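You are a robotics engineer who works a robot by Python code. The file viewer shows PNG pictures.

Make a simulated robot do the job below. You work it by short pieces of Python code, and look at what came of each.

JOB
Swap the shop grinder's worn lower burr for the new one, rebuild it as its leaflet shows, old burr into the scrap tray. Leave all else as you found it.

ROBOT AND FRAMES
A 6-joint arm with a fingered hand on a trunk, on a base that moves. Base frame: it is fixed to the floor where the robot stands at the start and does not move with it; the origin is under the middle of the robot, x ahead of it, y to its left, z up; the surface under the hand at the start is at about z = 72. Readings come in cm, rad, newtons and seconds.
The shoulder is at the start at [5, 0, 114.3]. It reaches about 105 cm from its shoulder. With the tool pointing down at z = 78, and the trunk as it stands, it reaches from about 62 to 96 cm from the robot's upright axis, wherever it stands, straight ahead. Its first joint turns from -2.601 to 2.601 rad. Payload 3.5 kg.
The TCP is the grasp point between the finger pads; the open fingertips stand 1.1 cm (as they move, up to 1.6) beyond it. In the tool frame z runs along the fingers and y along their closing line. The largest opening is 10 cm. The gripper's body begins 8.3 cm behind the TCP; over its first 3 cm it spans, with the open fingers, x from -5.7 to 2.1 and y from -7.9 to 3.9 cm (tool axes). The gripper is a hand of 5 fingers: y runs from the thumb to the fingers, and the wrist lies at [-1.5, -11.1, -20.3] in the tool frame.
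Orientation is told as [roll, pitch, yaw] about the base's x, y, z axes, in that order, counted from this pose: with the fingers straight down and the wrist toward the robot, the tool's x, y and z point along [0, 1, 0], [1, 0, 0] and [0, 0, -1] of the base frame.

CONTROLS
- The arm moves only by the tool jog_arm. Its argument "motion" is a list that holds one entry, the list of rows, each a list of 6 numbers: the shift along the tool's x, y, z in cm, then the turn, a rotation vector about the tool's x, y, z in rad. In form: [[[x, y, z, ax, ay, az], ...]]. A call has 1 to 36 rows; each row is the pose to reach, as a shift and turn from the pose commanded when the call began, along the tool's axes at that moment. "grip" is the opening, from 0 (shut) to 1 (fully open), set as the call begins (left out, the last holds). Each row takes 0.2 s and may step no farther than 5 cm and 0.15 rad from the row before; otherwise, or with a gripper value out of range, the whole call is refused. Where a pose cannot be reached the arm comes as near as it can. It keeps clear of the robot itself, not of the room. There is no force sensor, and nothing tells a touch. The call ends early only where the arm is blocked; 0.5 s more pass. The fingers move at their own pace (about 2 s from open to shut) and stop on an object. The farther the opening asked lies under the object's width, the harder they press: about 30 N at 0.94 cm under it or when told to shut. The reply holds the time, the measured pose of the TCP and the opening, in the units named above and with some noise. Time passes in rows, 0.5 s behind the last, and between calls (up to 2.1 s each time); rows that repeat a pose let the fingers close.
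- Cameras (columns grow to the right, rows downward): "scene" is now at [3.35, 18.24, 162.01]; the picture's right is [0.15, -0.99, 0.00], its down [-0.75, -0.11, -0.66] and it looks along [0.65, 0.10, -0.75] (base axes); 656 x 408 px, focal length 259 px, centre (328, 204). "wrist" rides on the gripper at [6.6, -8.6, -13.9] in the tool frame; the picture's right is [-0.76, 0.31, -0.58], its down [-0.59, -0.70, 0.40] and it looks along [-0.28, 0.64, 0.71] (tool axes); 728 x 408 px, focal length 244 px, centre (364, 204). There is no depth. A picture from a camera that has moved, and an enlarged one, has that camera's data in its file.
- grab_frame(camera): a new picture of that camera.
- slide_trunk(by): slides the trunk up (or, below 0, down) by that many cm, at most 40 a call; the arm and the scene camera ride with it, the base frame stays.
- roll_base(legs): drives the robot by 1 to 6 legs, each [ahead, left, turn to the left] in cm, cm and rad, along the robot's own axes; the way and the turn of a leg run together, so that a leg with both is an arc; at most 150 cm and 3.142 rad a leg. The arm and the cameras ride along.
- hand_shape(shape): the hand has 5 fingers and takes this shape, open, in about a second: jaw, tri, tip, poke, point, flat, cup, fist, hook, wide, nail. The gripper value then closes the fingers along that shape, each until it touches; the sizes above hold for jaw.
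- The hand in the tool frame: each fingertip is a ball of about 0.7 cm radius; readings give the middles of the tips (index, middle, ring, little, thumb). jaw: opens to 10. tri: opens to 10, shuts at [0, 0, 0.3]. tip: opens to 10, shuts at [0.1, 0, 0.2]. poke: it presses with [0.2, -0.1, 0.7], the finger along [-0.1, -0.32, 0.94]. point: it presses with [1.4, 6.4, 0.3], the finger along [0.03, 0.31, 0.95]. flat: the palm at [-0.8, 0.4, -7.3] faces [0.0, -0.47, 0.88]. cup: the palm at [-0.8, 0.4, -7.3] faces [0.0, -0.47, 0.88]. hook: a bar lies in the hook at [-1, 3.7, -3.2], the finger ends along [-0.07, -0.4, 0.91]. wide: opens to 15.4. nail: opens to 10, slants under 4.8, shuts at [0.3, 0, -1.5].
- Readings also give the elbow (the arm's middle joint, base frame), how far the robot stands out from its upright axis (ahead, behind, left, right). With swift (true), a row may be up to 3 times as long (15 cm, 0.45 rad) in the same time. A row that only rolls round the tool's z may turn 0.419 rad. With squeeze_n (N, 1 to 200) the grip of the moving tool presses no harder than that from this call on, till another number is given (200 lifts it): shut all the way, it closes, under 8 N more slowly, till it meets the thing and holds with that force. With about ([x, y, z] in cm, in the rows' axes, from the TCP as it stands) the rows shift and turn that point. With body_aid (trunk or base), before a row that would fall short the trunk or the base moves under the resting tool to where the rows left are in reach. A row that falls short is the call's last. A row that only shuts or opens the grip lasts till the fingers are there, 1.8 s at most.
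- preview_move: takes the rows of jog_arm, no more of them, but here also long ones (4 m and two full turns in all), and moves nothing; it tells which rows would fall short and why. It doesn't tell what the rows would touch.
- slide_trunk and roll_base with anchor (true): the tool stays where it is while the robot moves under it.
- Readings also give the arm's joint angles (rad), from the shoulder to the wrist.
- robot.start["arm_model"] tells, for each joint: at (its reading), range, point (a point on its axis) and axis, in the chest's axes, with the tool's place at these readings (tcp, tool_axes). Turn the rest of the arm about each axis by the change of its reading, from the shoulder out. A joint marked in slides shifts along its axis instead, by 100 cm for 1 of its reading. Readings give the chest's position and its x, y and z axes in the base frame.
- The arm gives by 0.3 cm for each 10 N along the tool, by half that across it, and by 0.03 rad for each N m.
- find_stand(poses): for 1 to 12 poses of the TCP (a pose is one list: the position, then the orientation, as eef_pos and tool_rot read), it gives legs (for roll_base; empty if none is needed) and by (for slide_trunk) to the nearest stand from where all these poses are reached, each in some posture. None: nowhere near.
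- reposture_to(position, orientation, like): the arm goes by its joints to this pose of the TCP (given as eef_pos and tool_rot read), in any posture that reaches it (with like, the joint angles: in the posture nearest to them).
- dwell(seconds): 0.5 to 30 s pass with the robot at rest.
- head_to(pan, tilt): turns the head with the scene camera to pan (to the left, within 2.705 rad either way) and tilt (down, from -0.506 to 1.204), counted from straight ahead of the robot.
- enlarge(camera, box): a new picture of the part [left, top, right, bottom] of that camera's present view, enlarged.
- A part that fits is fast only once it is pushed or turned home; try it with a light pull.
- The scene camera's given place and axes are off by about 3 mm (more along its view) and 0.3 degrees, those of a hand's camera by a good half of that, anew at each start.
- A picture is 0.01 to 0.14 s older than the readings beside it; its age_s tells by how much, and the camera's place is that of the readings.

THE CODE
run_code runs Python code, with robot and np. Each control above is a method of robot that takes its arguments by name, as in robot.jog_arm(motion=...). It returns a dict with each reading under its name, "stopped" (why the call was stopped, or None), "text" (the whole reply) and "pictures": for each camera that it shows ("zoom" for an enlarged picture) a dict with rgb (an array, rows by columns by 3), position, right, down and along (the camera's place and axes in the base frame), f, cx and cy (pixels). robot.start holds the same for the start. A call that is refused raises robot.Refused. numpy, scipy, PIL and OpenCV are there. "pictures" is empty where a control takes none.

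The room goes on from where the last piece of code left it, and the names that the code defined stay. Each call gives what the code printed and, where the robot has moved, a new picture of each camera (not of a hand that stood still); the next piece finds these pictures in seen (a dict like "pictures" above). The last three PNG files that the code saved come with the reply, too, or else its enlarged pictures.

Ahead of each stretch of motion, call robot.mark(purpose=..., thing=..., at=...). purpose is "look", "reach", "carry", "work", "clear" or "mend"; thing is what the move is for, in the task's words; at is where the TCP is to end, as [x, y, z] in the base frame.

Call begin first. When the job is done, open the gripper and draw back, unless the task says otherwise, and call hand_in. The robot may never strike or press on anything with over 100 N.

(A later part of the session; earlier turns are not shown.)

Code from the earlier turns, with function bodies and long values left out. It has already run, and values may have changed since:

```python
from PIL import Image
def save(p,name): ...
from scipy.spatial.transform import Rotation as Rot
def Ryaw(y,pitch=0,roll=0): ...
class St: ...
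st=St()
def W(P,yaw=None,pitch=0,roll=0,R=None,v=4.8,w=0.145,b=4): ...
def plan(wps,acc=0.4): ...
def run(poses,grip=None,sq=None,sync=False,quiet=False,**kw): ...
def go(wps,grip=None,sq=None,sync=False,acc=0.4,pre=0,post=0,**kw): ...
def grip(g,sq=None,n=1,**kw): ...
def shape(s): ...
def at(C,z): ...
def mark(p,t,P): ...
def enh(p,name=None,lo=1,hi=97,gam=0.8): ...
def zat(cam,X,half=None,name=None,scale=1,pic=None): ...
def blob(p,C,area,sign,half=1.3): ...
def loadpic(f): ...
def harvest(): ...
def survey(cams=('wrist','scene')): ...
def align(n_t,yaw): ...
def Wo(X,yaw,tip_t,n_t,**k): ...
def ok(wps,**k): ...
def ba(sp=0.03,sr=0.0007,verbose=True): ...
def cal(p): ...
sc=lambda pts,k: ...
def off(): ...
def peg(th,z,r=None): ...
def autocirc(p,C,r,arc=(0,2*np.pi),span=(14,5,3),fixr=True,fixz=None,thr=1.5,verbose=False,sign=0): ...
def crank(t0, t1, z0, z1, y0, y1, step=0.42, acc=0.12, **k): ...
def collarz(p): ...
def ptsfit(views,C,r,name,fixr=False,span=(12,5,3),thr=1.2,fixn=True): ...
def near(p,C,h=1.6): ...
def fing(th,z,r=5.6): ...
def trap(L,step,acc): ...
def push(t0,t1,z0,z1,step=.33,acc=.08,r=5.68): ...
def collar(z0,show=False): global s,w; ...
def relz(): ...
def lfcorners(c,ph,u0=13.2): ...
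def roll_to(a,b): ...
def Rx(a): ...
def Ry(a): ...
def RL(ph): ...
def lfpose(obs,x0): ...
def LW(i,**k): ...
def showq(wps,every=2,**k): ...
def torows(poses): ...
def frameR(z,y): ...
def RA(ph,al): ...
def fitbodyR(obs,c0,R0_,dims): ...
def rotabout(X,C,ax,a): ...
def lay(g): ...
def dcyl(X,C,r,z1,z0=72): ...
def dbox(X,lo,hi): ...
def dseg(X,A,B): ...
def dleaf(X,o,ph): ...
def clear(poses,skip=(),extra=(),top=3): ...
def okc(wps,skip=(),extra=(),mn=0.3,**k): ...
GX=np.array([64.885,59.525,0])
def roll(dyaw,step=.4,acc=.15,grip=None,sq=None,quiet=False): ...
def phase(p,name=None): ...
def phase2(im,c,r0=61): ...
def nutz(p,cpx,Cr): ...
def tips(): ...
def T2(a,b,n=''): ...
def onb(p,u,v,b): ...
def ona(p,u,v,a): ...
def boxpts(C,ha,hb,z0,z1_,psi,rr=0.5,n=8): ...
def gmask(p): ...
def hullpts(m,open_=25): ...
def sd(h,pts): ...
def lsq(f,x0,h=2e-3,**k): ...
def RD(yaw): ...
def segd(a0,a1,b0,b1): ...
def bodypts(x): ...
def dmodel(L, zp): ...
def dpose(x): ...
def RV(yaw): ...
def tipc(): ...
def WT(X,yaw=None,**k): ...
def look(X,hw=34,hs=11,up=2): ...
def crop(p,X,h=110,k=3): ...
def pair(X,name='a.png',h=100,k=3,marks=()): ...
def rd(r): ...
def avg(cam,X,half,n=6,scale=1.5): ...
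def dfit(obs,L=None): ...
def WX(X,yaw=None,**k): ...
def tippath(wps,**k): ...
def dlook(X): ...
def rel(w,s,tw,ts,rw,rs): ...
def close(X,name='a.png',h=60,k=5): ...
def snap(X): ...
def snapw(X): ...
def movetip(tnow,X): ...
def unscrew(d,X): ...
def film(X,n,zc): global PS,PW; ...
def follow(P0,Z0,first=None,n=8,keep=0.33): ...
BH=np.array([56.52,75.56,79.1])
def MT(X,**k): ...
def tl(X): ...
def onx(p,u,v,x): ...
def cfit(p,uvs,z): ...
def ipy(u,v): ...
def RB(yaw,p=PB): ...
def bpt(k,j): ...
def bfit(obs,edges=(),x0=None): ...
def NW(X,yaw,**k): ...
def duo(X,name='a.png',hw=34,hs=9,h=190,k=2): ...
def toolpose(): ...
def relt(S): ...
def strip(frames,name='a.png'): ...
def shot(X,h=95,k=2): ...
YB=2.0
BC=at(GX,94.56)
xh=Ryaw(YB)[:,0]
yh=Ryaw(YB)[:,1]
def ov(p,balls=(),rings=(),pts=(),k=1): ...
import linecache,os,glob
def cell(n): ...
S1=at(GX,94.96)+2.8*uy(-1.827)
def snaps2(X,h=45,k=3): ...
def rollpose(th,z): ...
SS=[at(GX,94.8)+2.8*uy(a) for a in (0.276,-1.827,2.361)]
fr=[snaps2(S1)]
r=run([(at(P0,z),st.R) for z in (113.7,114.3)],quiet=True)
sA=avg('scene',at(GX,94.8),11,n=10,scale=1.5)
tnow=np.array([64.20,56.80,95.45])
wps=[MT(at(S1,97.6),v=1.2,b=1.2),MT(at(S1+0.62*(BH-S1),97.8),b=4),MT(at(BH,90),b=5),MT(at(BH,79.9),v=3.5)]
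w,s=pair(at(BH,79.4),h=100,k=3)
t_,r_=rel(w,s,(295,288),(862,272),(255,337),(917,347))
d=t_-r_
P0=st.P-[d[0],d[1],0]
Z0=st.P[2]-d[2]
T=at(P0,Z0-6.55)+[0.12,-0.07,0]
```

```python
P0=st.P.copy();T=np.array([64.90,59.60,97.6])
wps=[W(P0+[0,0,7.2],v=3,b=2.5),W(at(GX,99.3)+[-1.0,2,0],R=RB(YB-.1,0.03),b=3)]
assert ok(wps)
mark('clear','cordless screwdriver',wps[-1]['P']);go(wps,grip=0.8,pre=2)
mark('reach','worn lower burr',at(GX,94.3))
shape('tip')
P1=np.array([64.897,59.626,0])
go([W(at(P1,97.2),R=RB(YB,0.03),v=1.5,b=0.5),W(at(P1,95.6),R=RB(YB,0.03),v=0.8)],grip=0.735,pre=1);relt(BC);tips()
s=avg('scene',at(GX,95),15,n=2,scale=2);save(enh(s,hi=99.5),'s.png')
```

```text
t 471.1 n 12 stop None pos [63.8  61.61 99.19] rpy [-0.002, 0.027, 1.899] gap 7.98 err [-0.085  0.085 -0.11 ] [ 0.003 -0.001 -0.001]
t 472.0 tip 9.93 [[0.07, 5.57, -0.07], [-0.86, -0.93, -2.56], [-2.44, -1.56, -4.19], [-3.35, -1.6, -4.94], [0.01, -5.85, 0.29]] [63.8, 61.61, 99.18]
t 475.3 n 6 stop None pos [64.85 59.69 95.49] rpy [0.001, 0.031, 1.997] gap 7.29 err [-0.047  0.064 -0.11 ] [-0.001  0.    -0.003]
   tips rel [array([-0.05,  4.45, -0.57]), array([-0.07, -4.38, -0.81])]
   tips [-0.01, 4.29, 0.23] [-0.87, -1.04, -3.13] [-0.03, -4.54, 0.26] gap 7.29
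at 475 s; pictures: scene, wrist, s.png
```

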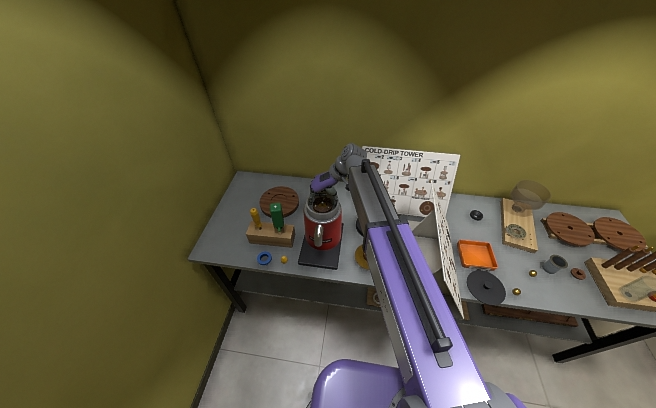

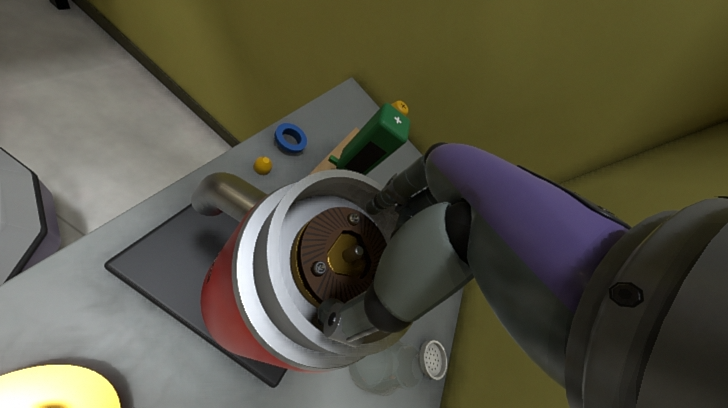

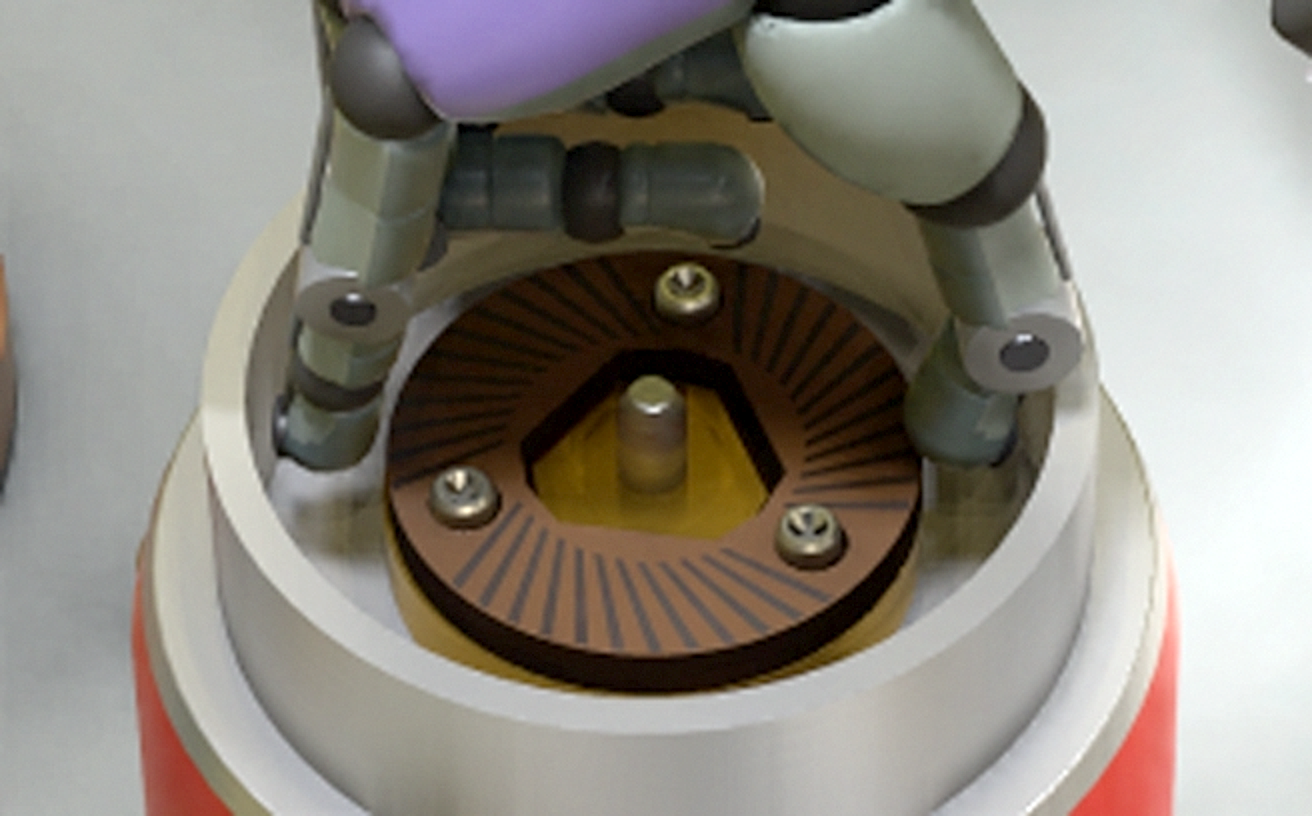

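```python
P1=P1+0.1*yh+0.03*xh
r=go([W(at(P1,95.0),R=RB(YB,0.03),v=0.5,b=0.2),W(at(P1,93.85),R=RB(YB,0.028),v=0.3)]);relt(BC);tips()
r=grip(0.0,12,n=1);relt(BC);tips()
s=avg('scene',at(GX,95),15,n=2,scale=2);save(enh(s,hi=99.5),'s.png')
```

```text
t 476.7 n 6 stop None pos [64.58 59.86 94.35] rpy [-0.002, 0.051, 1.997] gap 7.5 err [-0.248  0.156  0.5  ] [-0.02  -0.011 -0.003]
   tips rel [array([0.13, 4.7 , 0.66]), array([ 0.13, -4.17,  0.27])]
   tips [-0.01, 4.29, 0.23] [-0.87, -1.04, -3.13] [-0.01, -4.59, 0.29] gap 7.5
t 477.7 n 1 stop None pos [64.55 59.82 94.31] rpy [0.001, 0.054, 1.997] gap 6.57 err [-0.278  0.116  0.46 ] [-0.024 -0.01  -0.003]
   tips rel [array([0.15, 4.2 , 0.88]), array([ 0.17, -4.19,  0.29])]
   tips [-0.03, 3.82, 0.42] [-0.92, -1.3, -3.58] [-0.01, -4.59, 0.29] gap 6.57
at 478 s; pictures: scene, wrist, s.png
```

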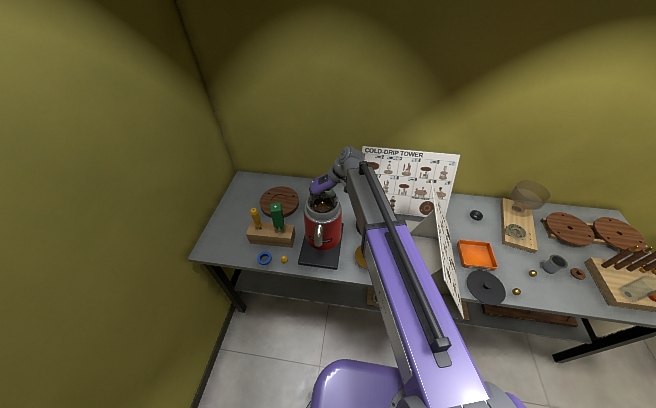

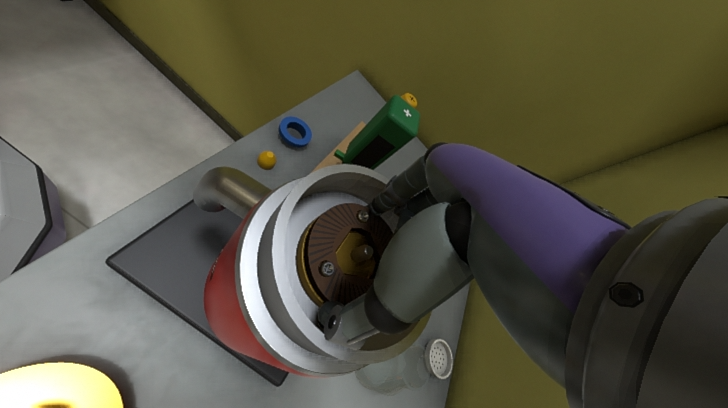

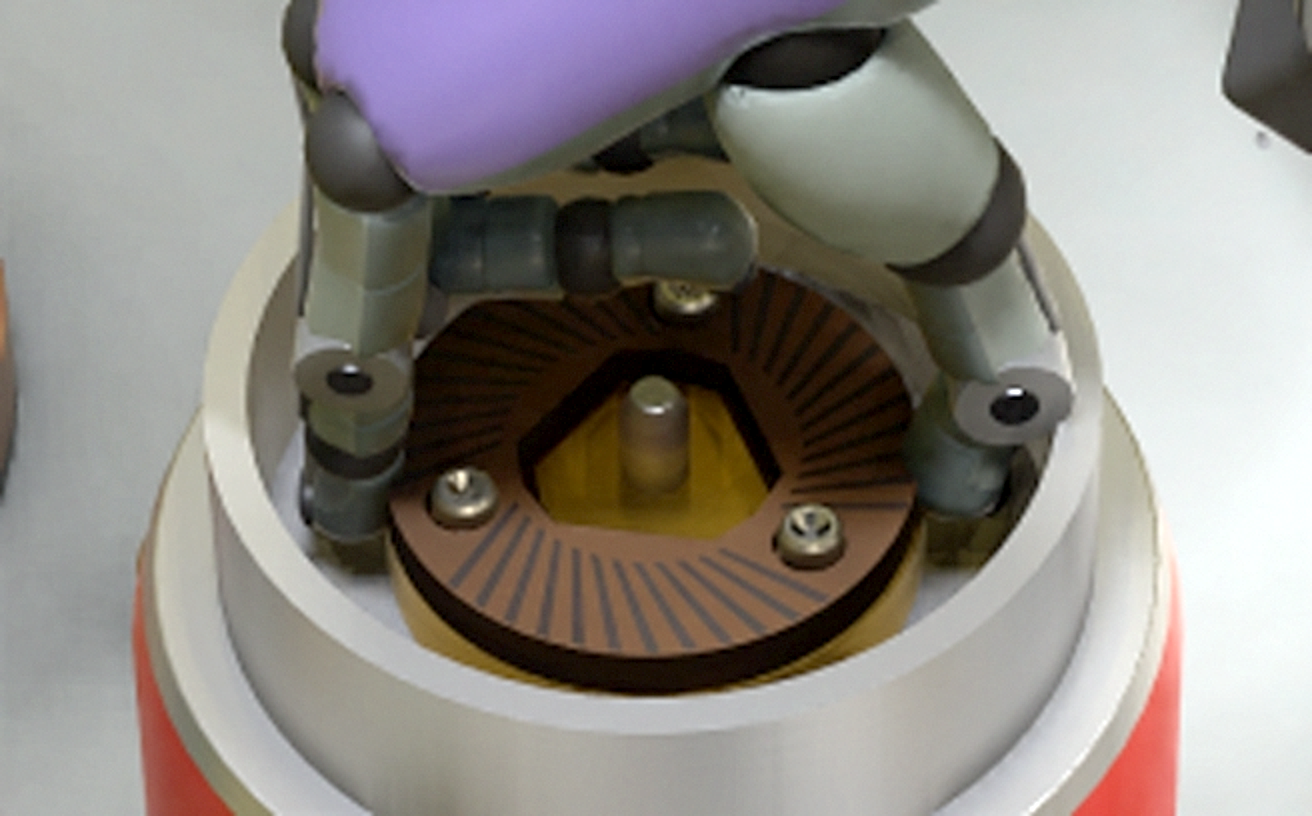

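```python
C=np.array([64.75,59.70,0]);R2=RB(YB-0.003,0.045)
mark('carry','worn lower burr',at(C,95.6))
r=run([(at(C,94.45),RB(YB,0.042)),(at(C,95.15),R2),(at(C,95.7),R2)]);relt(BC);tips()
s=avg('scene',at(GX,95),15,n=1,scale=2);save(enh(s,hi=99.5),'s.png')
```

```text
t 478.8 n 3 stop None pos [64.76 59.57 95.81] rpy [-0.001, 0.044, 1.995] gap 5.69 err [ 0.01 -0.13  0.11] [ 0.001 -0.    -0.002]
   tips rel [array([ 0.09,  2.92, -0.73]), array([-0.01, -4.03, -1.06])]
   tips [0.0, 2.85, 0.4] [-0.76, -1.66, -4.84] [-0.11, -4.11, 0.37] gap 5.69
at 479 s; pictures: scene, wrist, s.png
```

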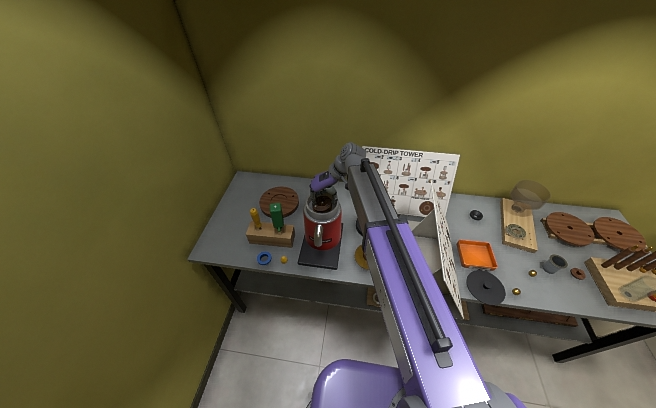

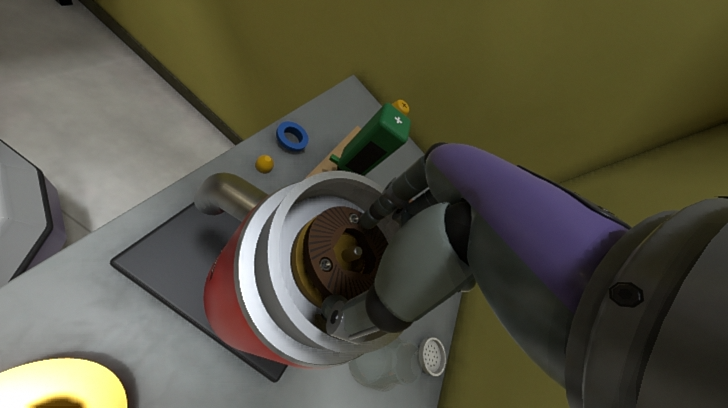

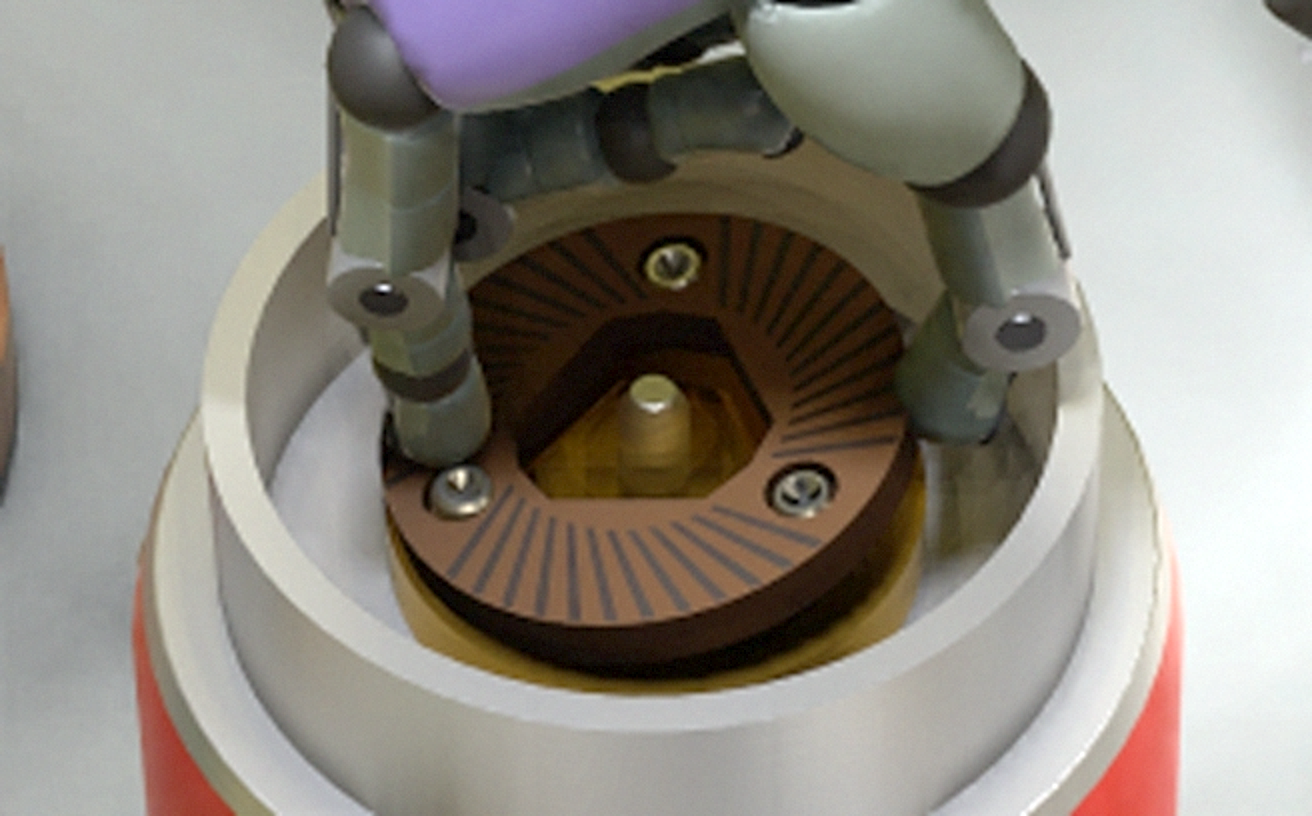

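```python
G0=at(GX,0);ti=np.array([0,2.85,0.4]);ps=[]
for th,dp in ((-.06,0),(-.16,0),(-.25,0),(-.28,-.04),(-.28,-.09),(-.28,-.13)):
    Q=Rot.from_rotvec([0,0,th]).as_matrix()
    Xi=G0+Q@(st.P+st.R@ti-G0)+(th/-.28)*0.12*yh+[0,0,-0.05*(dp/-.13)]
    Rr=RB(YB+th,0.045+dp);ps.append((Xi-Rr@ti,Rr))
mark('mend','worn lower burr',ps[-1][0])
r=run(ps);relt(BC);tips()
s=avg('scene',at(GX,95),15,n=1,scale=2);save(enh(s,hi=99.5),'s.png')
```

```text
t 480.5 n 6 stop None pos [65.03 59.21 95.3 ] rpy [-0.001, -0.073, 1.721] gap 4.06 err [ 0.261 -0.587  0.021] [-0.012 -0.003  0.001]
   tips rel [array([ 0.06,  1.05, -0.56]), array([-0.77, -4.02, -0.03])]
   tips [0.16, 1.37, 0.28] [-0.79, -1.53, -4.84] [-0.67, -3.73, 0.44] gap 4.06
at 481 s; pictures: scene, wrist, s.png
```

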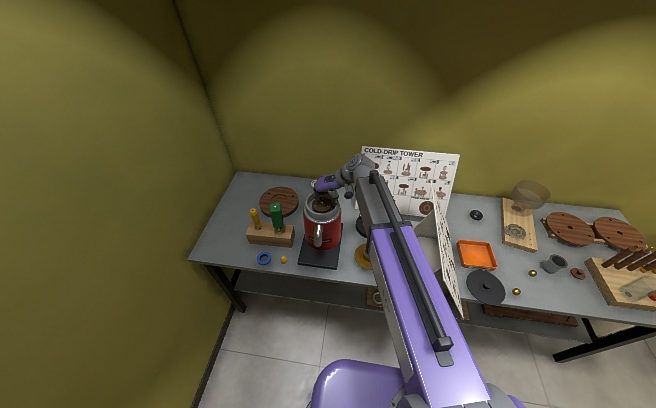

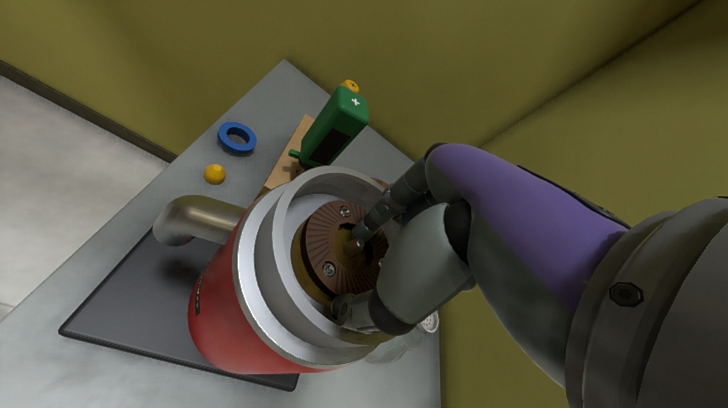

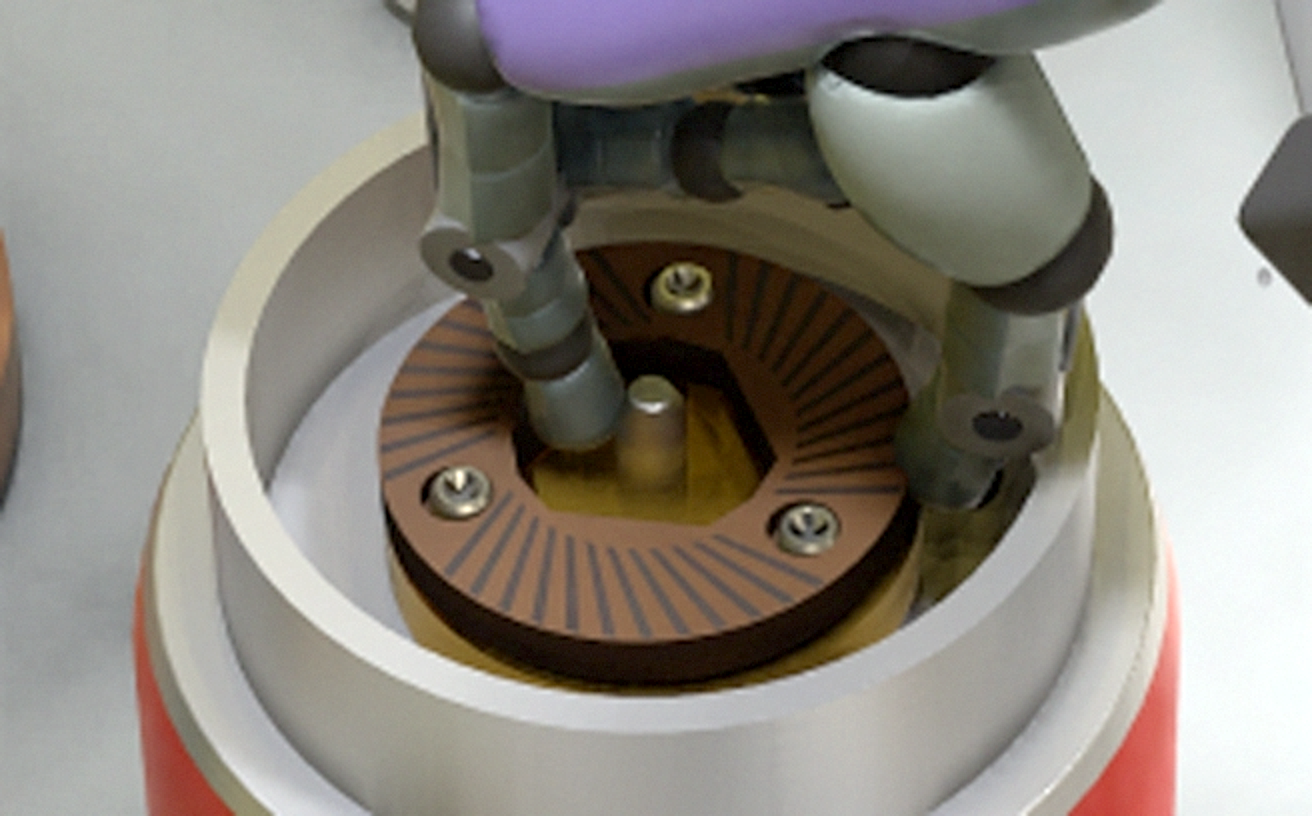

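```python
ti=np.array([0.16,1.37,0.28]);ps=[];Xi0=st.P+st.R@ti+np.array([0.2,-0.42,0]);y0=1.72;p0=-0.085
for th,dp in ((.03,.03),(.12,.07),(.24,.11),(.36,.12),(.47,.11),(.53,.07),(.55,.03)):
    Q=Rot.from_rotvec([0,0,th]).as_matrix()
    Xi=G0+Q@(Xi0-G0)+(th/.55)*0.15*yh
    Rr=RB(y0+th,p0+dp);ps.append((Xi-Rr@ti,Rr))
mark('mend','worn lower burr',ps[-1][0])
r=run(ps);relt(BC);tips()
s=avg('scene',at(GX,95),15,n=1,scale=2);save(enh(s,hi=99.5),'s.png')
```

```text
t 482.4 n 7 stop None pos [64.96 59.27 95.69] rpy [0.0, -0.039, 2.264] gap 3.8 err [-0.008 -0.313  0.37 ] [-0.012 -0.01  -0.006]
   tips rel [array([ 0.3 ,  0.94, -1.07]), array([-0.17, -3.36, -0.73])]
   tips [0.19, 1.18, 0.11] [-0.79, -1.53, -4.84] [-0.28, -3.13, 0.28] gap 3.8
at 483 s; pictures: scene, wrist, s.png
```

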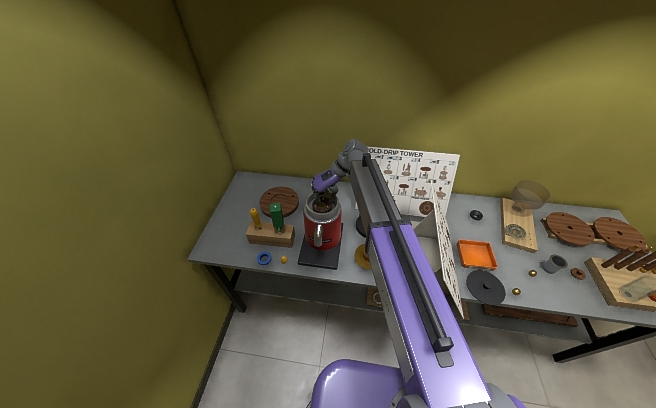

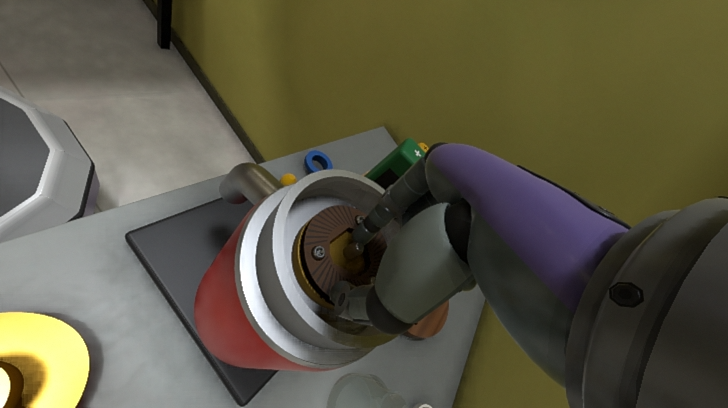

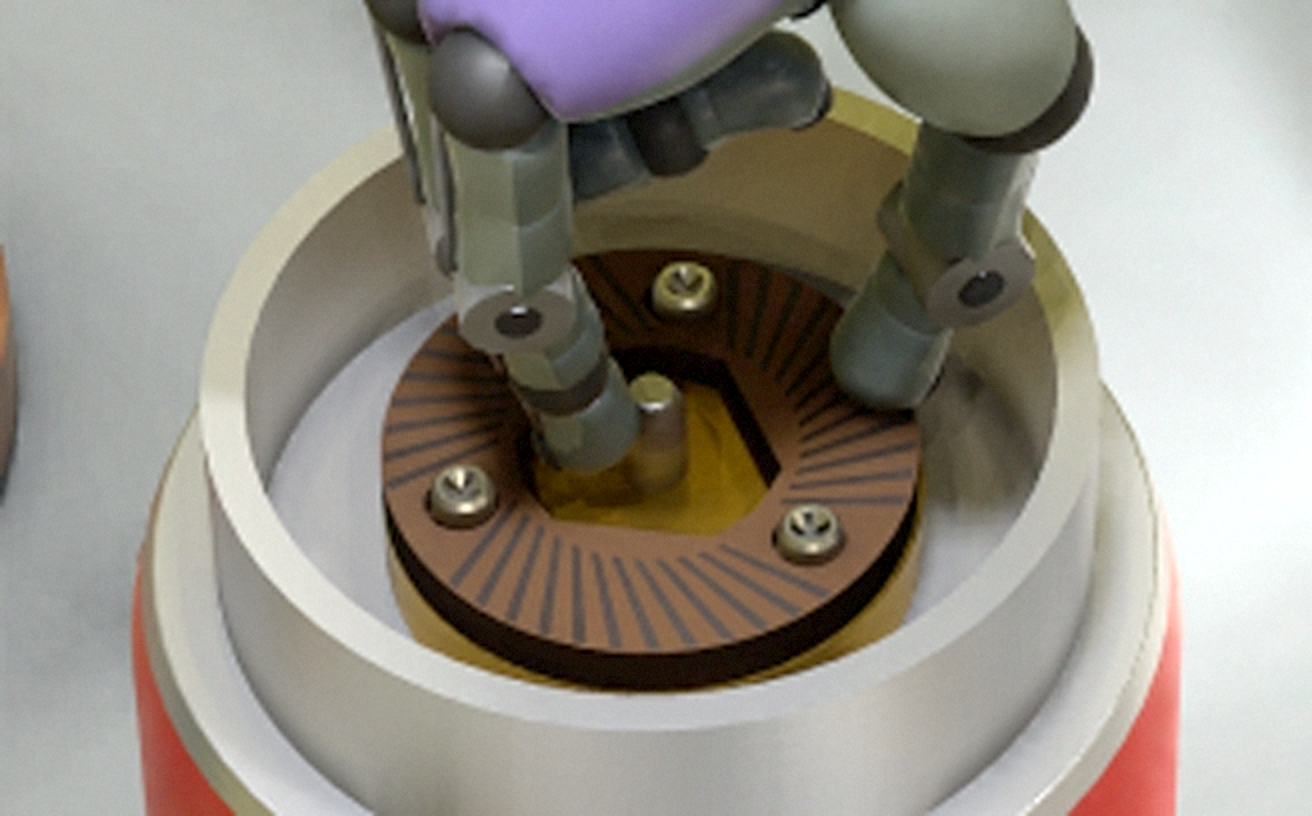

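```python
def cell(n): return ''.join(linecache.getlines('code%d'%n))
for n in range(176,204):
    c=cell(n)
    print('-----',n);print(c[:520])
```

```text
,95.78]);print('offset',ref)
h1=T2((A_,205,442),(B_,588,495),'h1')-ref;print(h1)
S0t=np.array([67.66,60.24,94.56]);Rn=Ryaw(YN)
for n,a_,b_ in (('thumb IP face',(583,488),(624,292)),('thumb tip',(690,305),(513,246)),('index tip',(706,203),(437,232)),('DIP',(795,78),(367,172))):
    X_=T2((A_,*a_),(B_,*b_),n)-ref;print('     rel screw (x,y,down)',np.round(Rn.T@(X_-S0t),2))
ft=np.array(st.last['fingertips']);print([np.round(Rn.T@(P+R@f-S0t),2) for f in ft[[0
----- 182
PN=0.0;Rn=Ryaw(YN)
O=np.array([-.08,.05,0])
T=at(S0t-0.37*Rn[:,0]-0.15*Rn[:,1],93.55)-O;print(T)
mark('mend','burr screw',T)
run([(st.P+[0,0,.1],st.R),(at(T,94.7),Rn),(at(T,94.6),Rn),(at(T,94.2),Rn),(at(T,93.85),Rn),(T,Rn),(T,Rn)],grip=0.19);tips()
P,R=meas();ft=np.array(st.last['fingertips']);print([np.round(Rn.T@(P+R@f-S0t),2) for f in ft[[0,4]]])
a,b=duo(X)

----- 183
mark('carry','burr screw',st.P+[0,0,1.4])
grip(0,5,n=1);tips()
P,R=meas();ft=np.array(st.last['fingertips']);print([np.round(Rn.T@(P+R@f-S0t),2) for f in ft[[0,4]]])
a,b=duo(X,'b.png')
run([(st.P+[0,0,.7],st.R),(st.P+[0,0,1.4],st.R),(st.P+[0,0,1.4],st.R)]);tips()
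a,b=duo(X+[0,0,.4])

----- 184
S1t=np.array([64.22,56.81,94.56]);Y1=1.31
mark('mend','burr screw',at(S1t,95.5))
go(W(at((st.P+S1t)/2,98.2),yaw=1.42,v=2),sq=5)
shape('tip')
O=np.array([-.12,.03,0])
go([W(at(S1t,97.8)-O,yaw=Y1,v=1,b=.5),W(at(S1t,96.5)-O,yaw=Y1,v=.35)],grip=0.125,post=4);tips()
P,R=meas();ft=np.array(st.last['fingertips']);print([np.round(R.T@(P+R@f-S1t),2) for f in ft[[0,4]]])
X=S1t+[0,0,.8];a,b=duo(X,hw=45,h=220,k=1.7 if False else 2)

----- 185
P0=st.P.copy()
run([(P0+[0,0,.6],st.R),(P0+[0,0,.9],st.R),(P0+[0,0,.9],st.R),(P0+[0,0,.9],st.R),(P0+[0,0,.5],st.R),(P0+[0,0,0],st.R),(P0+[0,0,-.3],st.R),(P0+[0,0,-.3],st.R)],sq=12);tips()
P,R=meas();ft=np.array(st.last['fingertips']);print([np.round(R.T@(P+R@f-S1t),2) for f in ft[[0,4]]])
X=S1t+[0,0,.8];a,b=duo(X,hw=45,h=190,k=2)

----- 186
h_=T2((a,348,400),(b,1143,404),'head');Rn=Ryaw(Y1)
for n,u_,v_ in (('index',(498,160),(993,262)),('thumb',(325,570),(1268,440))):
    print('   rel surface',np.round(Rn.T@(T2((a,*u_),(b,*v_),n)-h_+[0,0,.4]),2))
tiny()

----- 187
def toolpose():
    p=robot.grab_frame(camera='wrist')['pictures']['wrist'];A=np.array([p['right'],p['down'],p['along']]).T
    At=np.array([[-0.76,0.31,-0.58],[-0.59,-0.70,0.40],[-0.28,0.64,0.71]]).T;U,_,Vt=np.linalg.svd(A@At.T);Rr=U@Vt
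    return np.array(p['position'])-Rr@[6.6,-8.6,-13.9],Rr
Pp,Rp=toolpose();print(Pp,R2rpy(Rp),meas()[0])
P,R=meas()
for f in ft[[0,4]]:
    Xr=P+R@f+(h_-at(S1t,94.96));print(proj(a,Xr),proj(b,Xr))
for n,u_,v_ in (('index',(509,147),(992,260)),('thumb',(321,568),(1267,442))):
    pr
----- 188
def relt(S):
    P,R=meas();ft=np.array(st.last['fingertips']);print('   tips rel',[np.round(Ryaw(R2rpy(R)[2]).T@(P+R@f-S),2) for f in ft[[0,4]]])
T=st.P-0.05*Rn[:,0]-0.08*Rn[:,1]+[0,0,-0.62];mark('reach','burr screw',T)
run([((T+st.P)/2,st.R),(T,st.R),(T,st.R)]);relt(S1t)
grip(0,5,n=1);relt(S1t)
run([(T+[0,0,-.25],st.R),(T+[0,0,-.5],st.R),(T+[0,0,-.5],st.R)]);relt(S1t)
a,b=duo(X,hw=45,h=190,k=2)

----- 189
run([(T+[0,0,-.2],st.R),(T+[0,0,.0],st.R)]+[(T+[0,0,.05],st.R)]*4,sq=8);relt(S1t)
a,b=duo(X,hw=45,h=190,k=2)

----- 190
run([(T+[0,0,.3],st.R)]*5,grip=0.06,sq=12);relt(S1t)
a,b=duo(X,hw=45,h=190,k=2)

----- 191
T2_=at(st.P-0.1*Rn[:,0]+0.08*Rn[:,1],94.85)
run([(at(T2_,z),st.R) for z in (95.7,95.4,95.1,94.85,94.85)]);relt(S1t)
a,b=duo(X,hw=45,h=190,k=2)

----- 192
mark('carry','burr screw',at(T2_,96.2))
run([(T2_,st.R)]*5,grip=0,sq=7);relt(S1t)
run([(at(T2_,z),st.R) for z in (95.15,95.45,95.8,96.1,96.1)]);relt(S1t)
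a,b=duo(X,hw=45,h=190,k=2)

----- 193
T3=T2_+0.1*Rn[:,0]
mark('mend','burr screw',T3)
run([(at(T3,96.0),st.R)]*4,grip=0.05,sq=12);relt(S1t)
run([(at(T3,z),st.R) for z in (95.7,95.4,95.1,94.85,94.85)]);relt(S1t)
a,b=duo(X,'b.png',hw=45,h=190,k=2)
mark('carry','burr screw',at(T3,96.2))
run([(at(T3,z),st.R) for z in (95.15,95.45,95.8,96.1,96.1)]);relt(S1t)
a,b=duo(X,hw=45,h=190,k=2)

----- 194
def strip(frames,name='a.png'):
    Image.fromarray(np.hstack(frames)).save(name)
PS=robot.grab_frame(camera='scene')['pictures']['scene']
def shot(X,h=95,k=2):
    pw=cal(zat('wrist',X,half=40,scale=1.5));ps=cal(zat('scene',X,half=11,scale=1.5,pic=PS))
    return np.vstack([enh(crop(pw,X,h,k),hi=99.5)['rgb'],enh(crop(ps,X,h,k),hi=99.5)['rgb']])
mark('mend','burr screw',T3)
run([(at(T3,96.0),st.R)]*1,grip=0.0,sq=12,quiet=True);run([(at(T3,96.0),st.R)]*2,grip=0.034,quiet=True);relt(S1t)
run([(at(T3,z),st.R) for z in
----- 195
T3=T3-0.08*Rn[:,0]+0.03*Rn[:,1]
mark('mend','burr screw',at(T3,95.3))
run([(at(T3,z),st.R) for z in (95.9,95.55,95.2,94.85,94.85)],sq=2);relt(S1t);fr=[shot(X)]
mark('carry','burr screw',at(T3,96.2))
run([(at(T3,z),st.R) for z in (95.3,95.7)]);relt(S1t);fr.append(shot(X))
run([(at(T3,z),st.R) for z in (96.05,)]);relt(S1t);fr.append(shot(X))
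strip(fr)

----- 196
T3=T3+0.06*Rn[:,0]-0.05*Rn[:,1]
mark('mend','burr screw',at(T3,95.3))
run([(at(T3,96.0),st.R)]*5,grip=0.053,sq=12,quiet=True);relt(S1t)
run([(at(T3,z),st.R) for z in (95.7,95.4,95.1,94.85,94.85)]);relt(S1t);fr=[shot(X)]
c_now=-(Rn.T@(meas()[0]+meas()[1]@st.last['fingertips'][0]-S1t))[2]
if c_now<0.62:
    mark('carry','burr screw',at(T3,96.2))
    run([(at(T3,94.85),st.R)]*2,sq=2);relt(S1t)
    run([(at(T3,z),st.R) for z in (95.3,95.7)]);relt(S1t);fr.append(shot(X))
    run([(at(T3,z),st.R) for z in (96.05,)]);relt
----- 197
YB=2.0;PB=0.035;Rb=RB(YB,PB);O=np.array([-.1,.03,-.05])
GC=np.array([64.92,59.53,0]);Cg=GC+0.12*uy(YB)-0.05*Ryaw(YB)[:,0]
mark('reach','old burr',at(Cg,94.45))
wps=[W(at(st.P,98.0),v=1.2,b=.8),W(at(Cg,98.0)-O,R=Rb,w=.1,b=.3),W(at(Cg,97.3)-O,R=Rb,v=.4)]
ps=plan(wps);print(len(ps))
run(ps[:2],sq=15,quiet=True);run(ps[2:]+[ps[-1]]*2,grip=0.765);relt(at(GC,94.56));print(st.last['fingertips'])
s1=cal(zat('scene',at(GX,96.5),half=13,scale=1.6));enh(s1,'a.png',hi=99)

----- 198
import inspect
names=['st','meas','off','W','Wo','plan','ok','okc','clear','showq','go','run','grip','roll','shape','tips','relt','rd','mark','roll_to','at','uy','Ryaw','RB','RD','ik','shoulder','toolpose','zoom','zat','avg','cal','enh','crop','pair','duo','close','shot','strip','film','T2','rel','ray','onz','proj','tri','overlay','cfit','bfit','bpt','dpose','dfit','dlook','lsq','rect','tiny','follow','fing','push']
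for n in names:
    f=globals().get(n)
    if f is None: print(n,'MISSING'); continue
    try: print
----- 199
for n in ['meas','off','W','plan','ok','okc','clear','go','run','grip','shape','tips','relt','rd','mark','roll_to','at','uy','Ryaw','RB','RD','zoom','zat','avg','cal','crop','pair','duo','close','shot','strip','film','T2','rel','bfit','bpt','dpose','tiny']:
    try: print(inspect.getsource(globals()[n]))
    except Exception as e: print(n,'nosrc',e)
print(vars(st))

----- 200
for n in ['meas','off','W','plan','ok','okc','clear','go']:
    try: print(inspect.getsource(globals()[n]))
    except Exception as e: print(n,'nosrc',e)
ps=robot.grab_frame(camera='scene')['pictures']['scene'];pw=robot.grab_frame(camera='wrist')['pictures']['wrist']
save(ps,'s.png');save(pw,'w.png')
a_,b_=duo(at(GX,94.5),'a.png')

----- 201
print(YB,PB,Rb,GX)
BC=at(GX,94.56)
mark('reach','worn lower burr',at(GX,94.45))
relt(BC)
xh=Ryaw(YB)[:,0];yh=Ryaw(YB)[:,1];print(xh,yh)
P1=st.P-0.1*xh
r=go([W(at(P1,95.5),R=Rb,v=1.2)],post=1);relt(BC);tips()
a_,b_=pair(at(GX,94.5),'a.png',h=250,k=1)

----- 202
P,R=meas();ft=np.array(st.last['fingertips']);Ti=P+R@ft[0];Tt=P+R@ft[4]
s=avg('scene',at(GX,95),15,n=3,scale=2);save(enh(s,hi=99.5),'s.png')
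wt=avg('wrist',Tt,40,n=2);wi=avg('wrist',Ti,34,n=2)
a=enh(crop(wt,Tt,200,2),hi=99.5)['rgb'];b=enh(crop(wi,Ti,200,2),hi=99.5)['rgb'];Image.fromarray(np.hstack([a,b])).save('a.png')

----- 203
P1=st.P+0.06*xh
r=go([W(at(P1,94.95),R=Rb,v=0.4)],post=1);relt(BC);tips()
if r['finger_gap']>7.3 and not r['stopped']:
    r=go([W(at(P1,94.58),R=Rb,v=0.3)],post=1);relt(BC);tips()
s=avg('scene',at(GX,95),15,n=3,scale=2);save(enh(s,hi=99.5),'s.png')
at 483 s; pictures: none, as the robot has not moved
```

```python
Y1=1.31;Rn=Ryaw(Y1);S1t=np.array([64.19,56.83,94.56]);T3=at(GX,0)+[-0.50,-2.74,0]
mark('reach','burr screw',at(T3,95.3))
P0=st.P.copy()
r=go([W(P0+[0,0,2.3],R=RB(2.2,0.0),v=1.0,b=0.8),W(at((P0+T3)/2,97.8),yaw=1.8,b=0.5)],grip=0.42,sq=12,pre=1);tips()
r=go([W(at(T3,97.5),yaw=Y1,b=0.3),W(at(T3,96.05),yaw=Y1,v=0.5)],grip=0.053,post=1);relt(S1t);tips()
PS=robot.grab_frame(camera='scene')['pictures']['scene'];X=S1t+[0,0,.8];a,b=duo(X,hw=45,h=190,k=2)
```

```text
t 485.4 n 8 stop None pos [64.64 58.18 97.67] rpy [0.002, 0.004, 1.798] gap 4.21 err [-0.036 -0.004 -0.13 ] [-0.004  0.001 -0.002]
   tips [-0.06, 2.72, 0.45] [-0.89, -1.2, -3.36] [-0.01, -2.81, 0.36] gap 4.21
t 487.5 n 10 stop None pos [64.35 56.88 96.03] rpy [0.0, -0.002, 1.313] gap 0.37 err [-0.035  0.095 -0.02 ] [ 0.002 -0.001  0.003]
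   tips rel [array([ 0.08,  1.15, -1.29]), array([-0.12, -0.98, -1.14])]
   tips [0.22, 1.06, 0.18] [-0.89, -1.2, -3.36] [0.02, -1.07, 0.33] gap 0.37
at 488 s; pictures: scene, wrist, a.png
```

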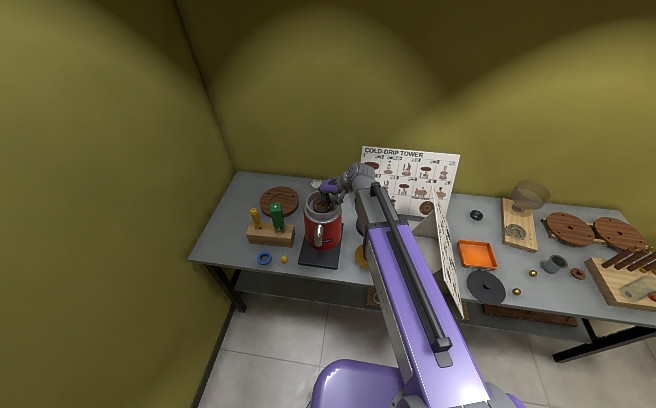

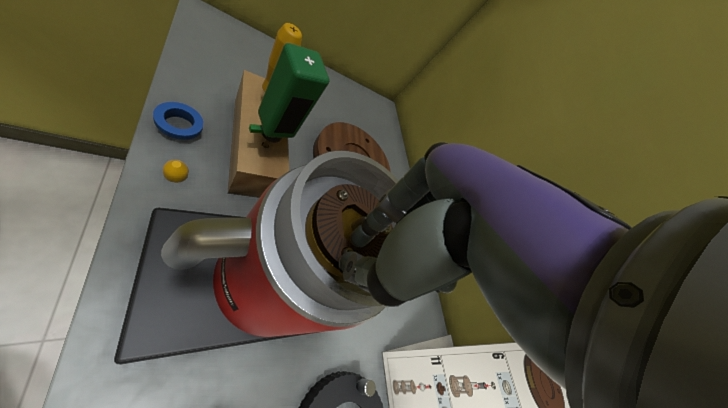

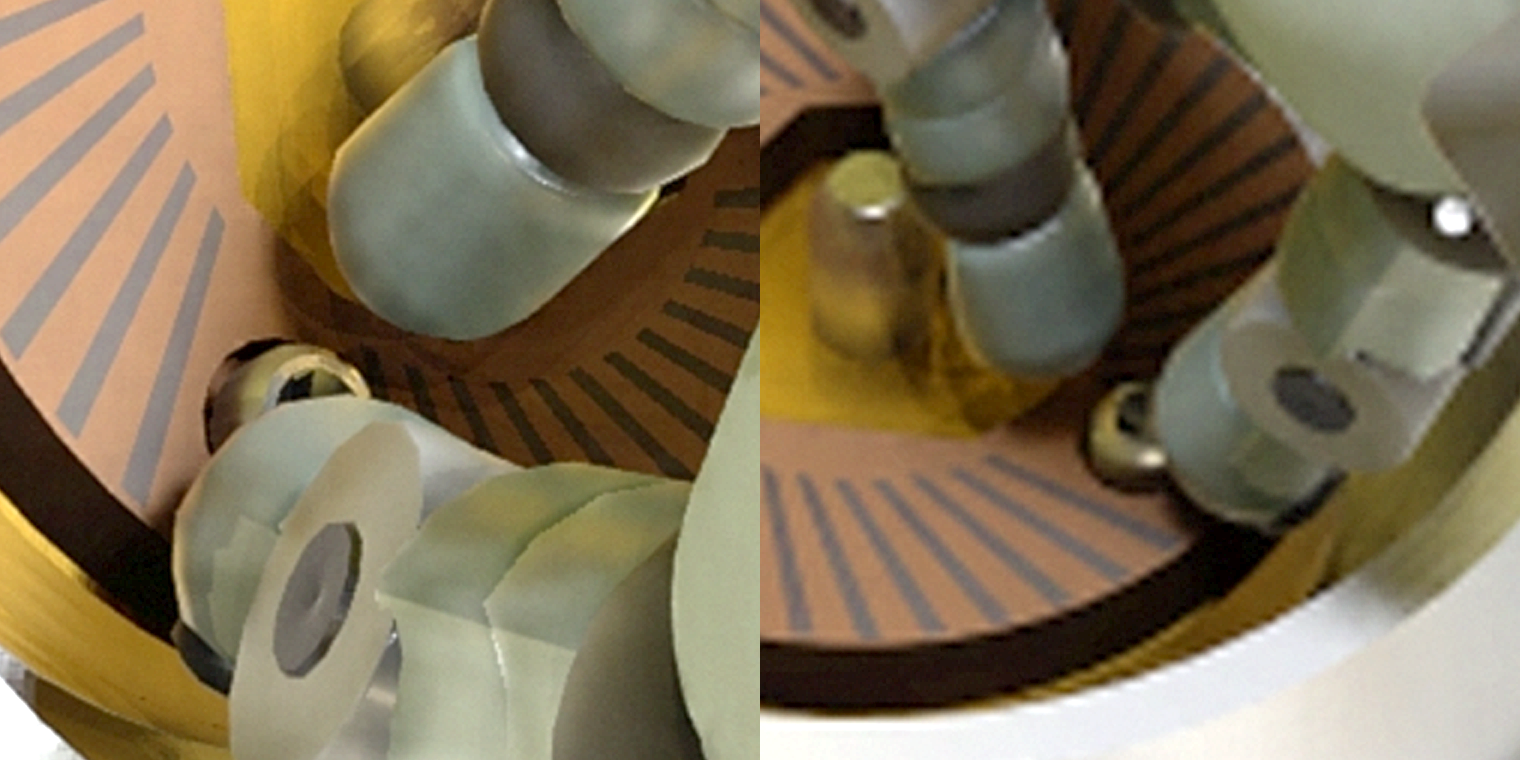

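```python
T3=T3-0.12*Rn[:,1]+0.02*Rn[:,0];R5=RB(Y1,0.05)
run([(at(T3,z),R5) for z in (95.75,95.4,95.1,94.85,94.8)]);relt(S1t);fr=[shot(X)]
mark('carry','burr screw',at(T3,96.0))
run([(at(T3,z),R5) for z in (94.8,94.8,95.1,95.45,95.8,96.05)],grip=0,sq=3);relt(S1t);fr.append(shot(X))
strip(fr,'b.png');a,b=duo(X+[0,0,.3],hw=45,h=190,k=2)
```

```text
t 488.9 n 5 stop None pos [64.13 56.84 95.26] rpy [0.0, 0.043, 1.311] gap 0.64 err [-0.205  0.166  0.46 ] [ 0.007 -0.002  0.001]
   tips rel [array([ 0.26,  1.  , -0.48]), array([ 0.08, -1.18, -0.57])]
t 490.6 n 6 stop None pos [64.35 56.64 96.11] rpy [0.001, 0.05, 1.312] gap 0.1 err [ 0.015 -0.034  0.06 ] [0.    0.001 0.002]
   tips rel [array([-0.06,  0.33, -1.42]), array([-0.19, -0.88, -1.42])]
at 491 s; pictures: scene, wrist, b.png, a.png
```

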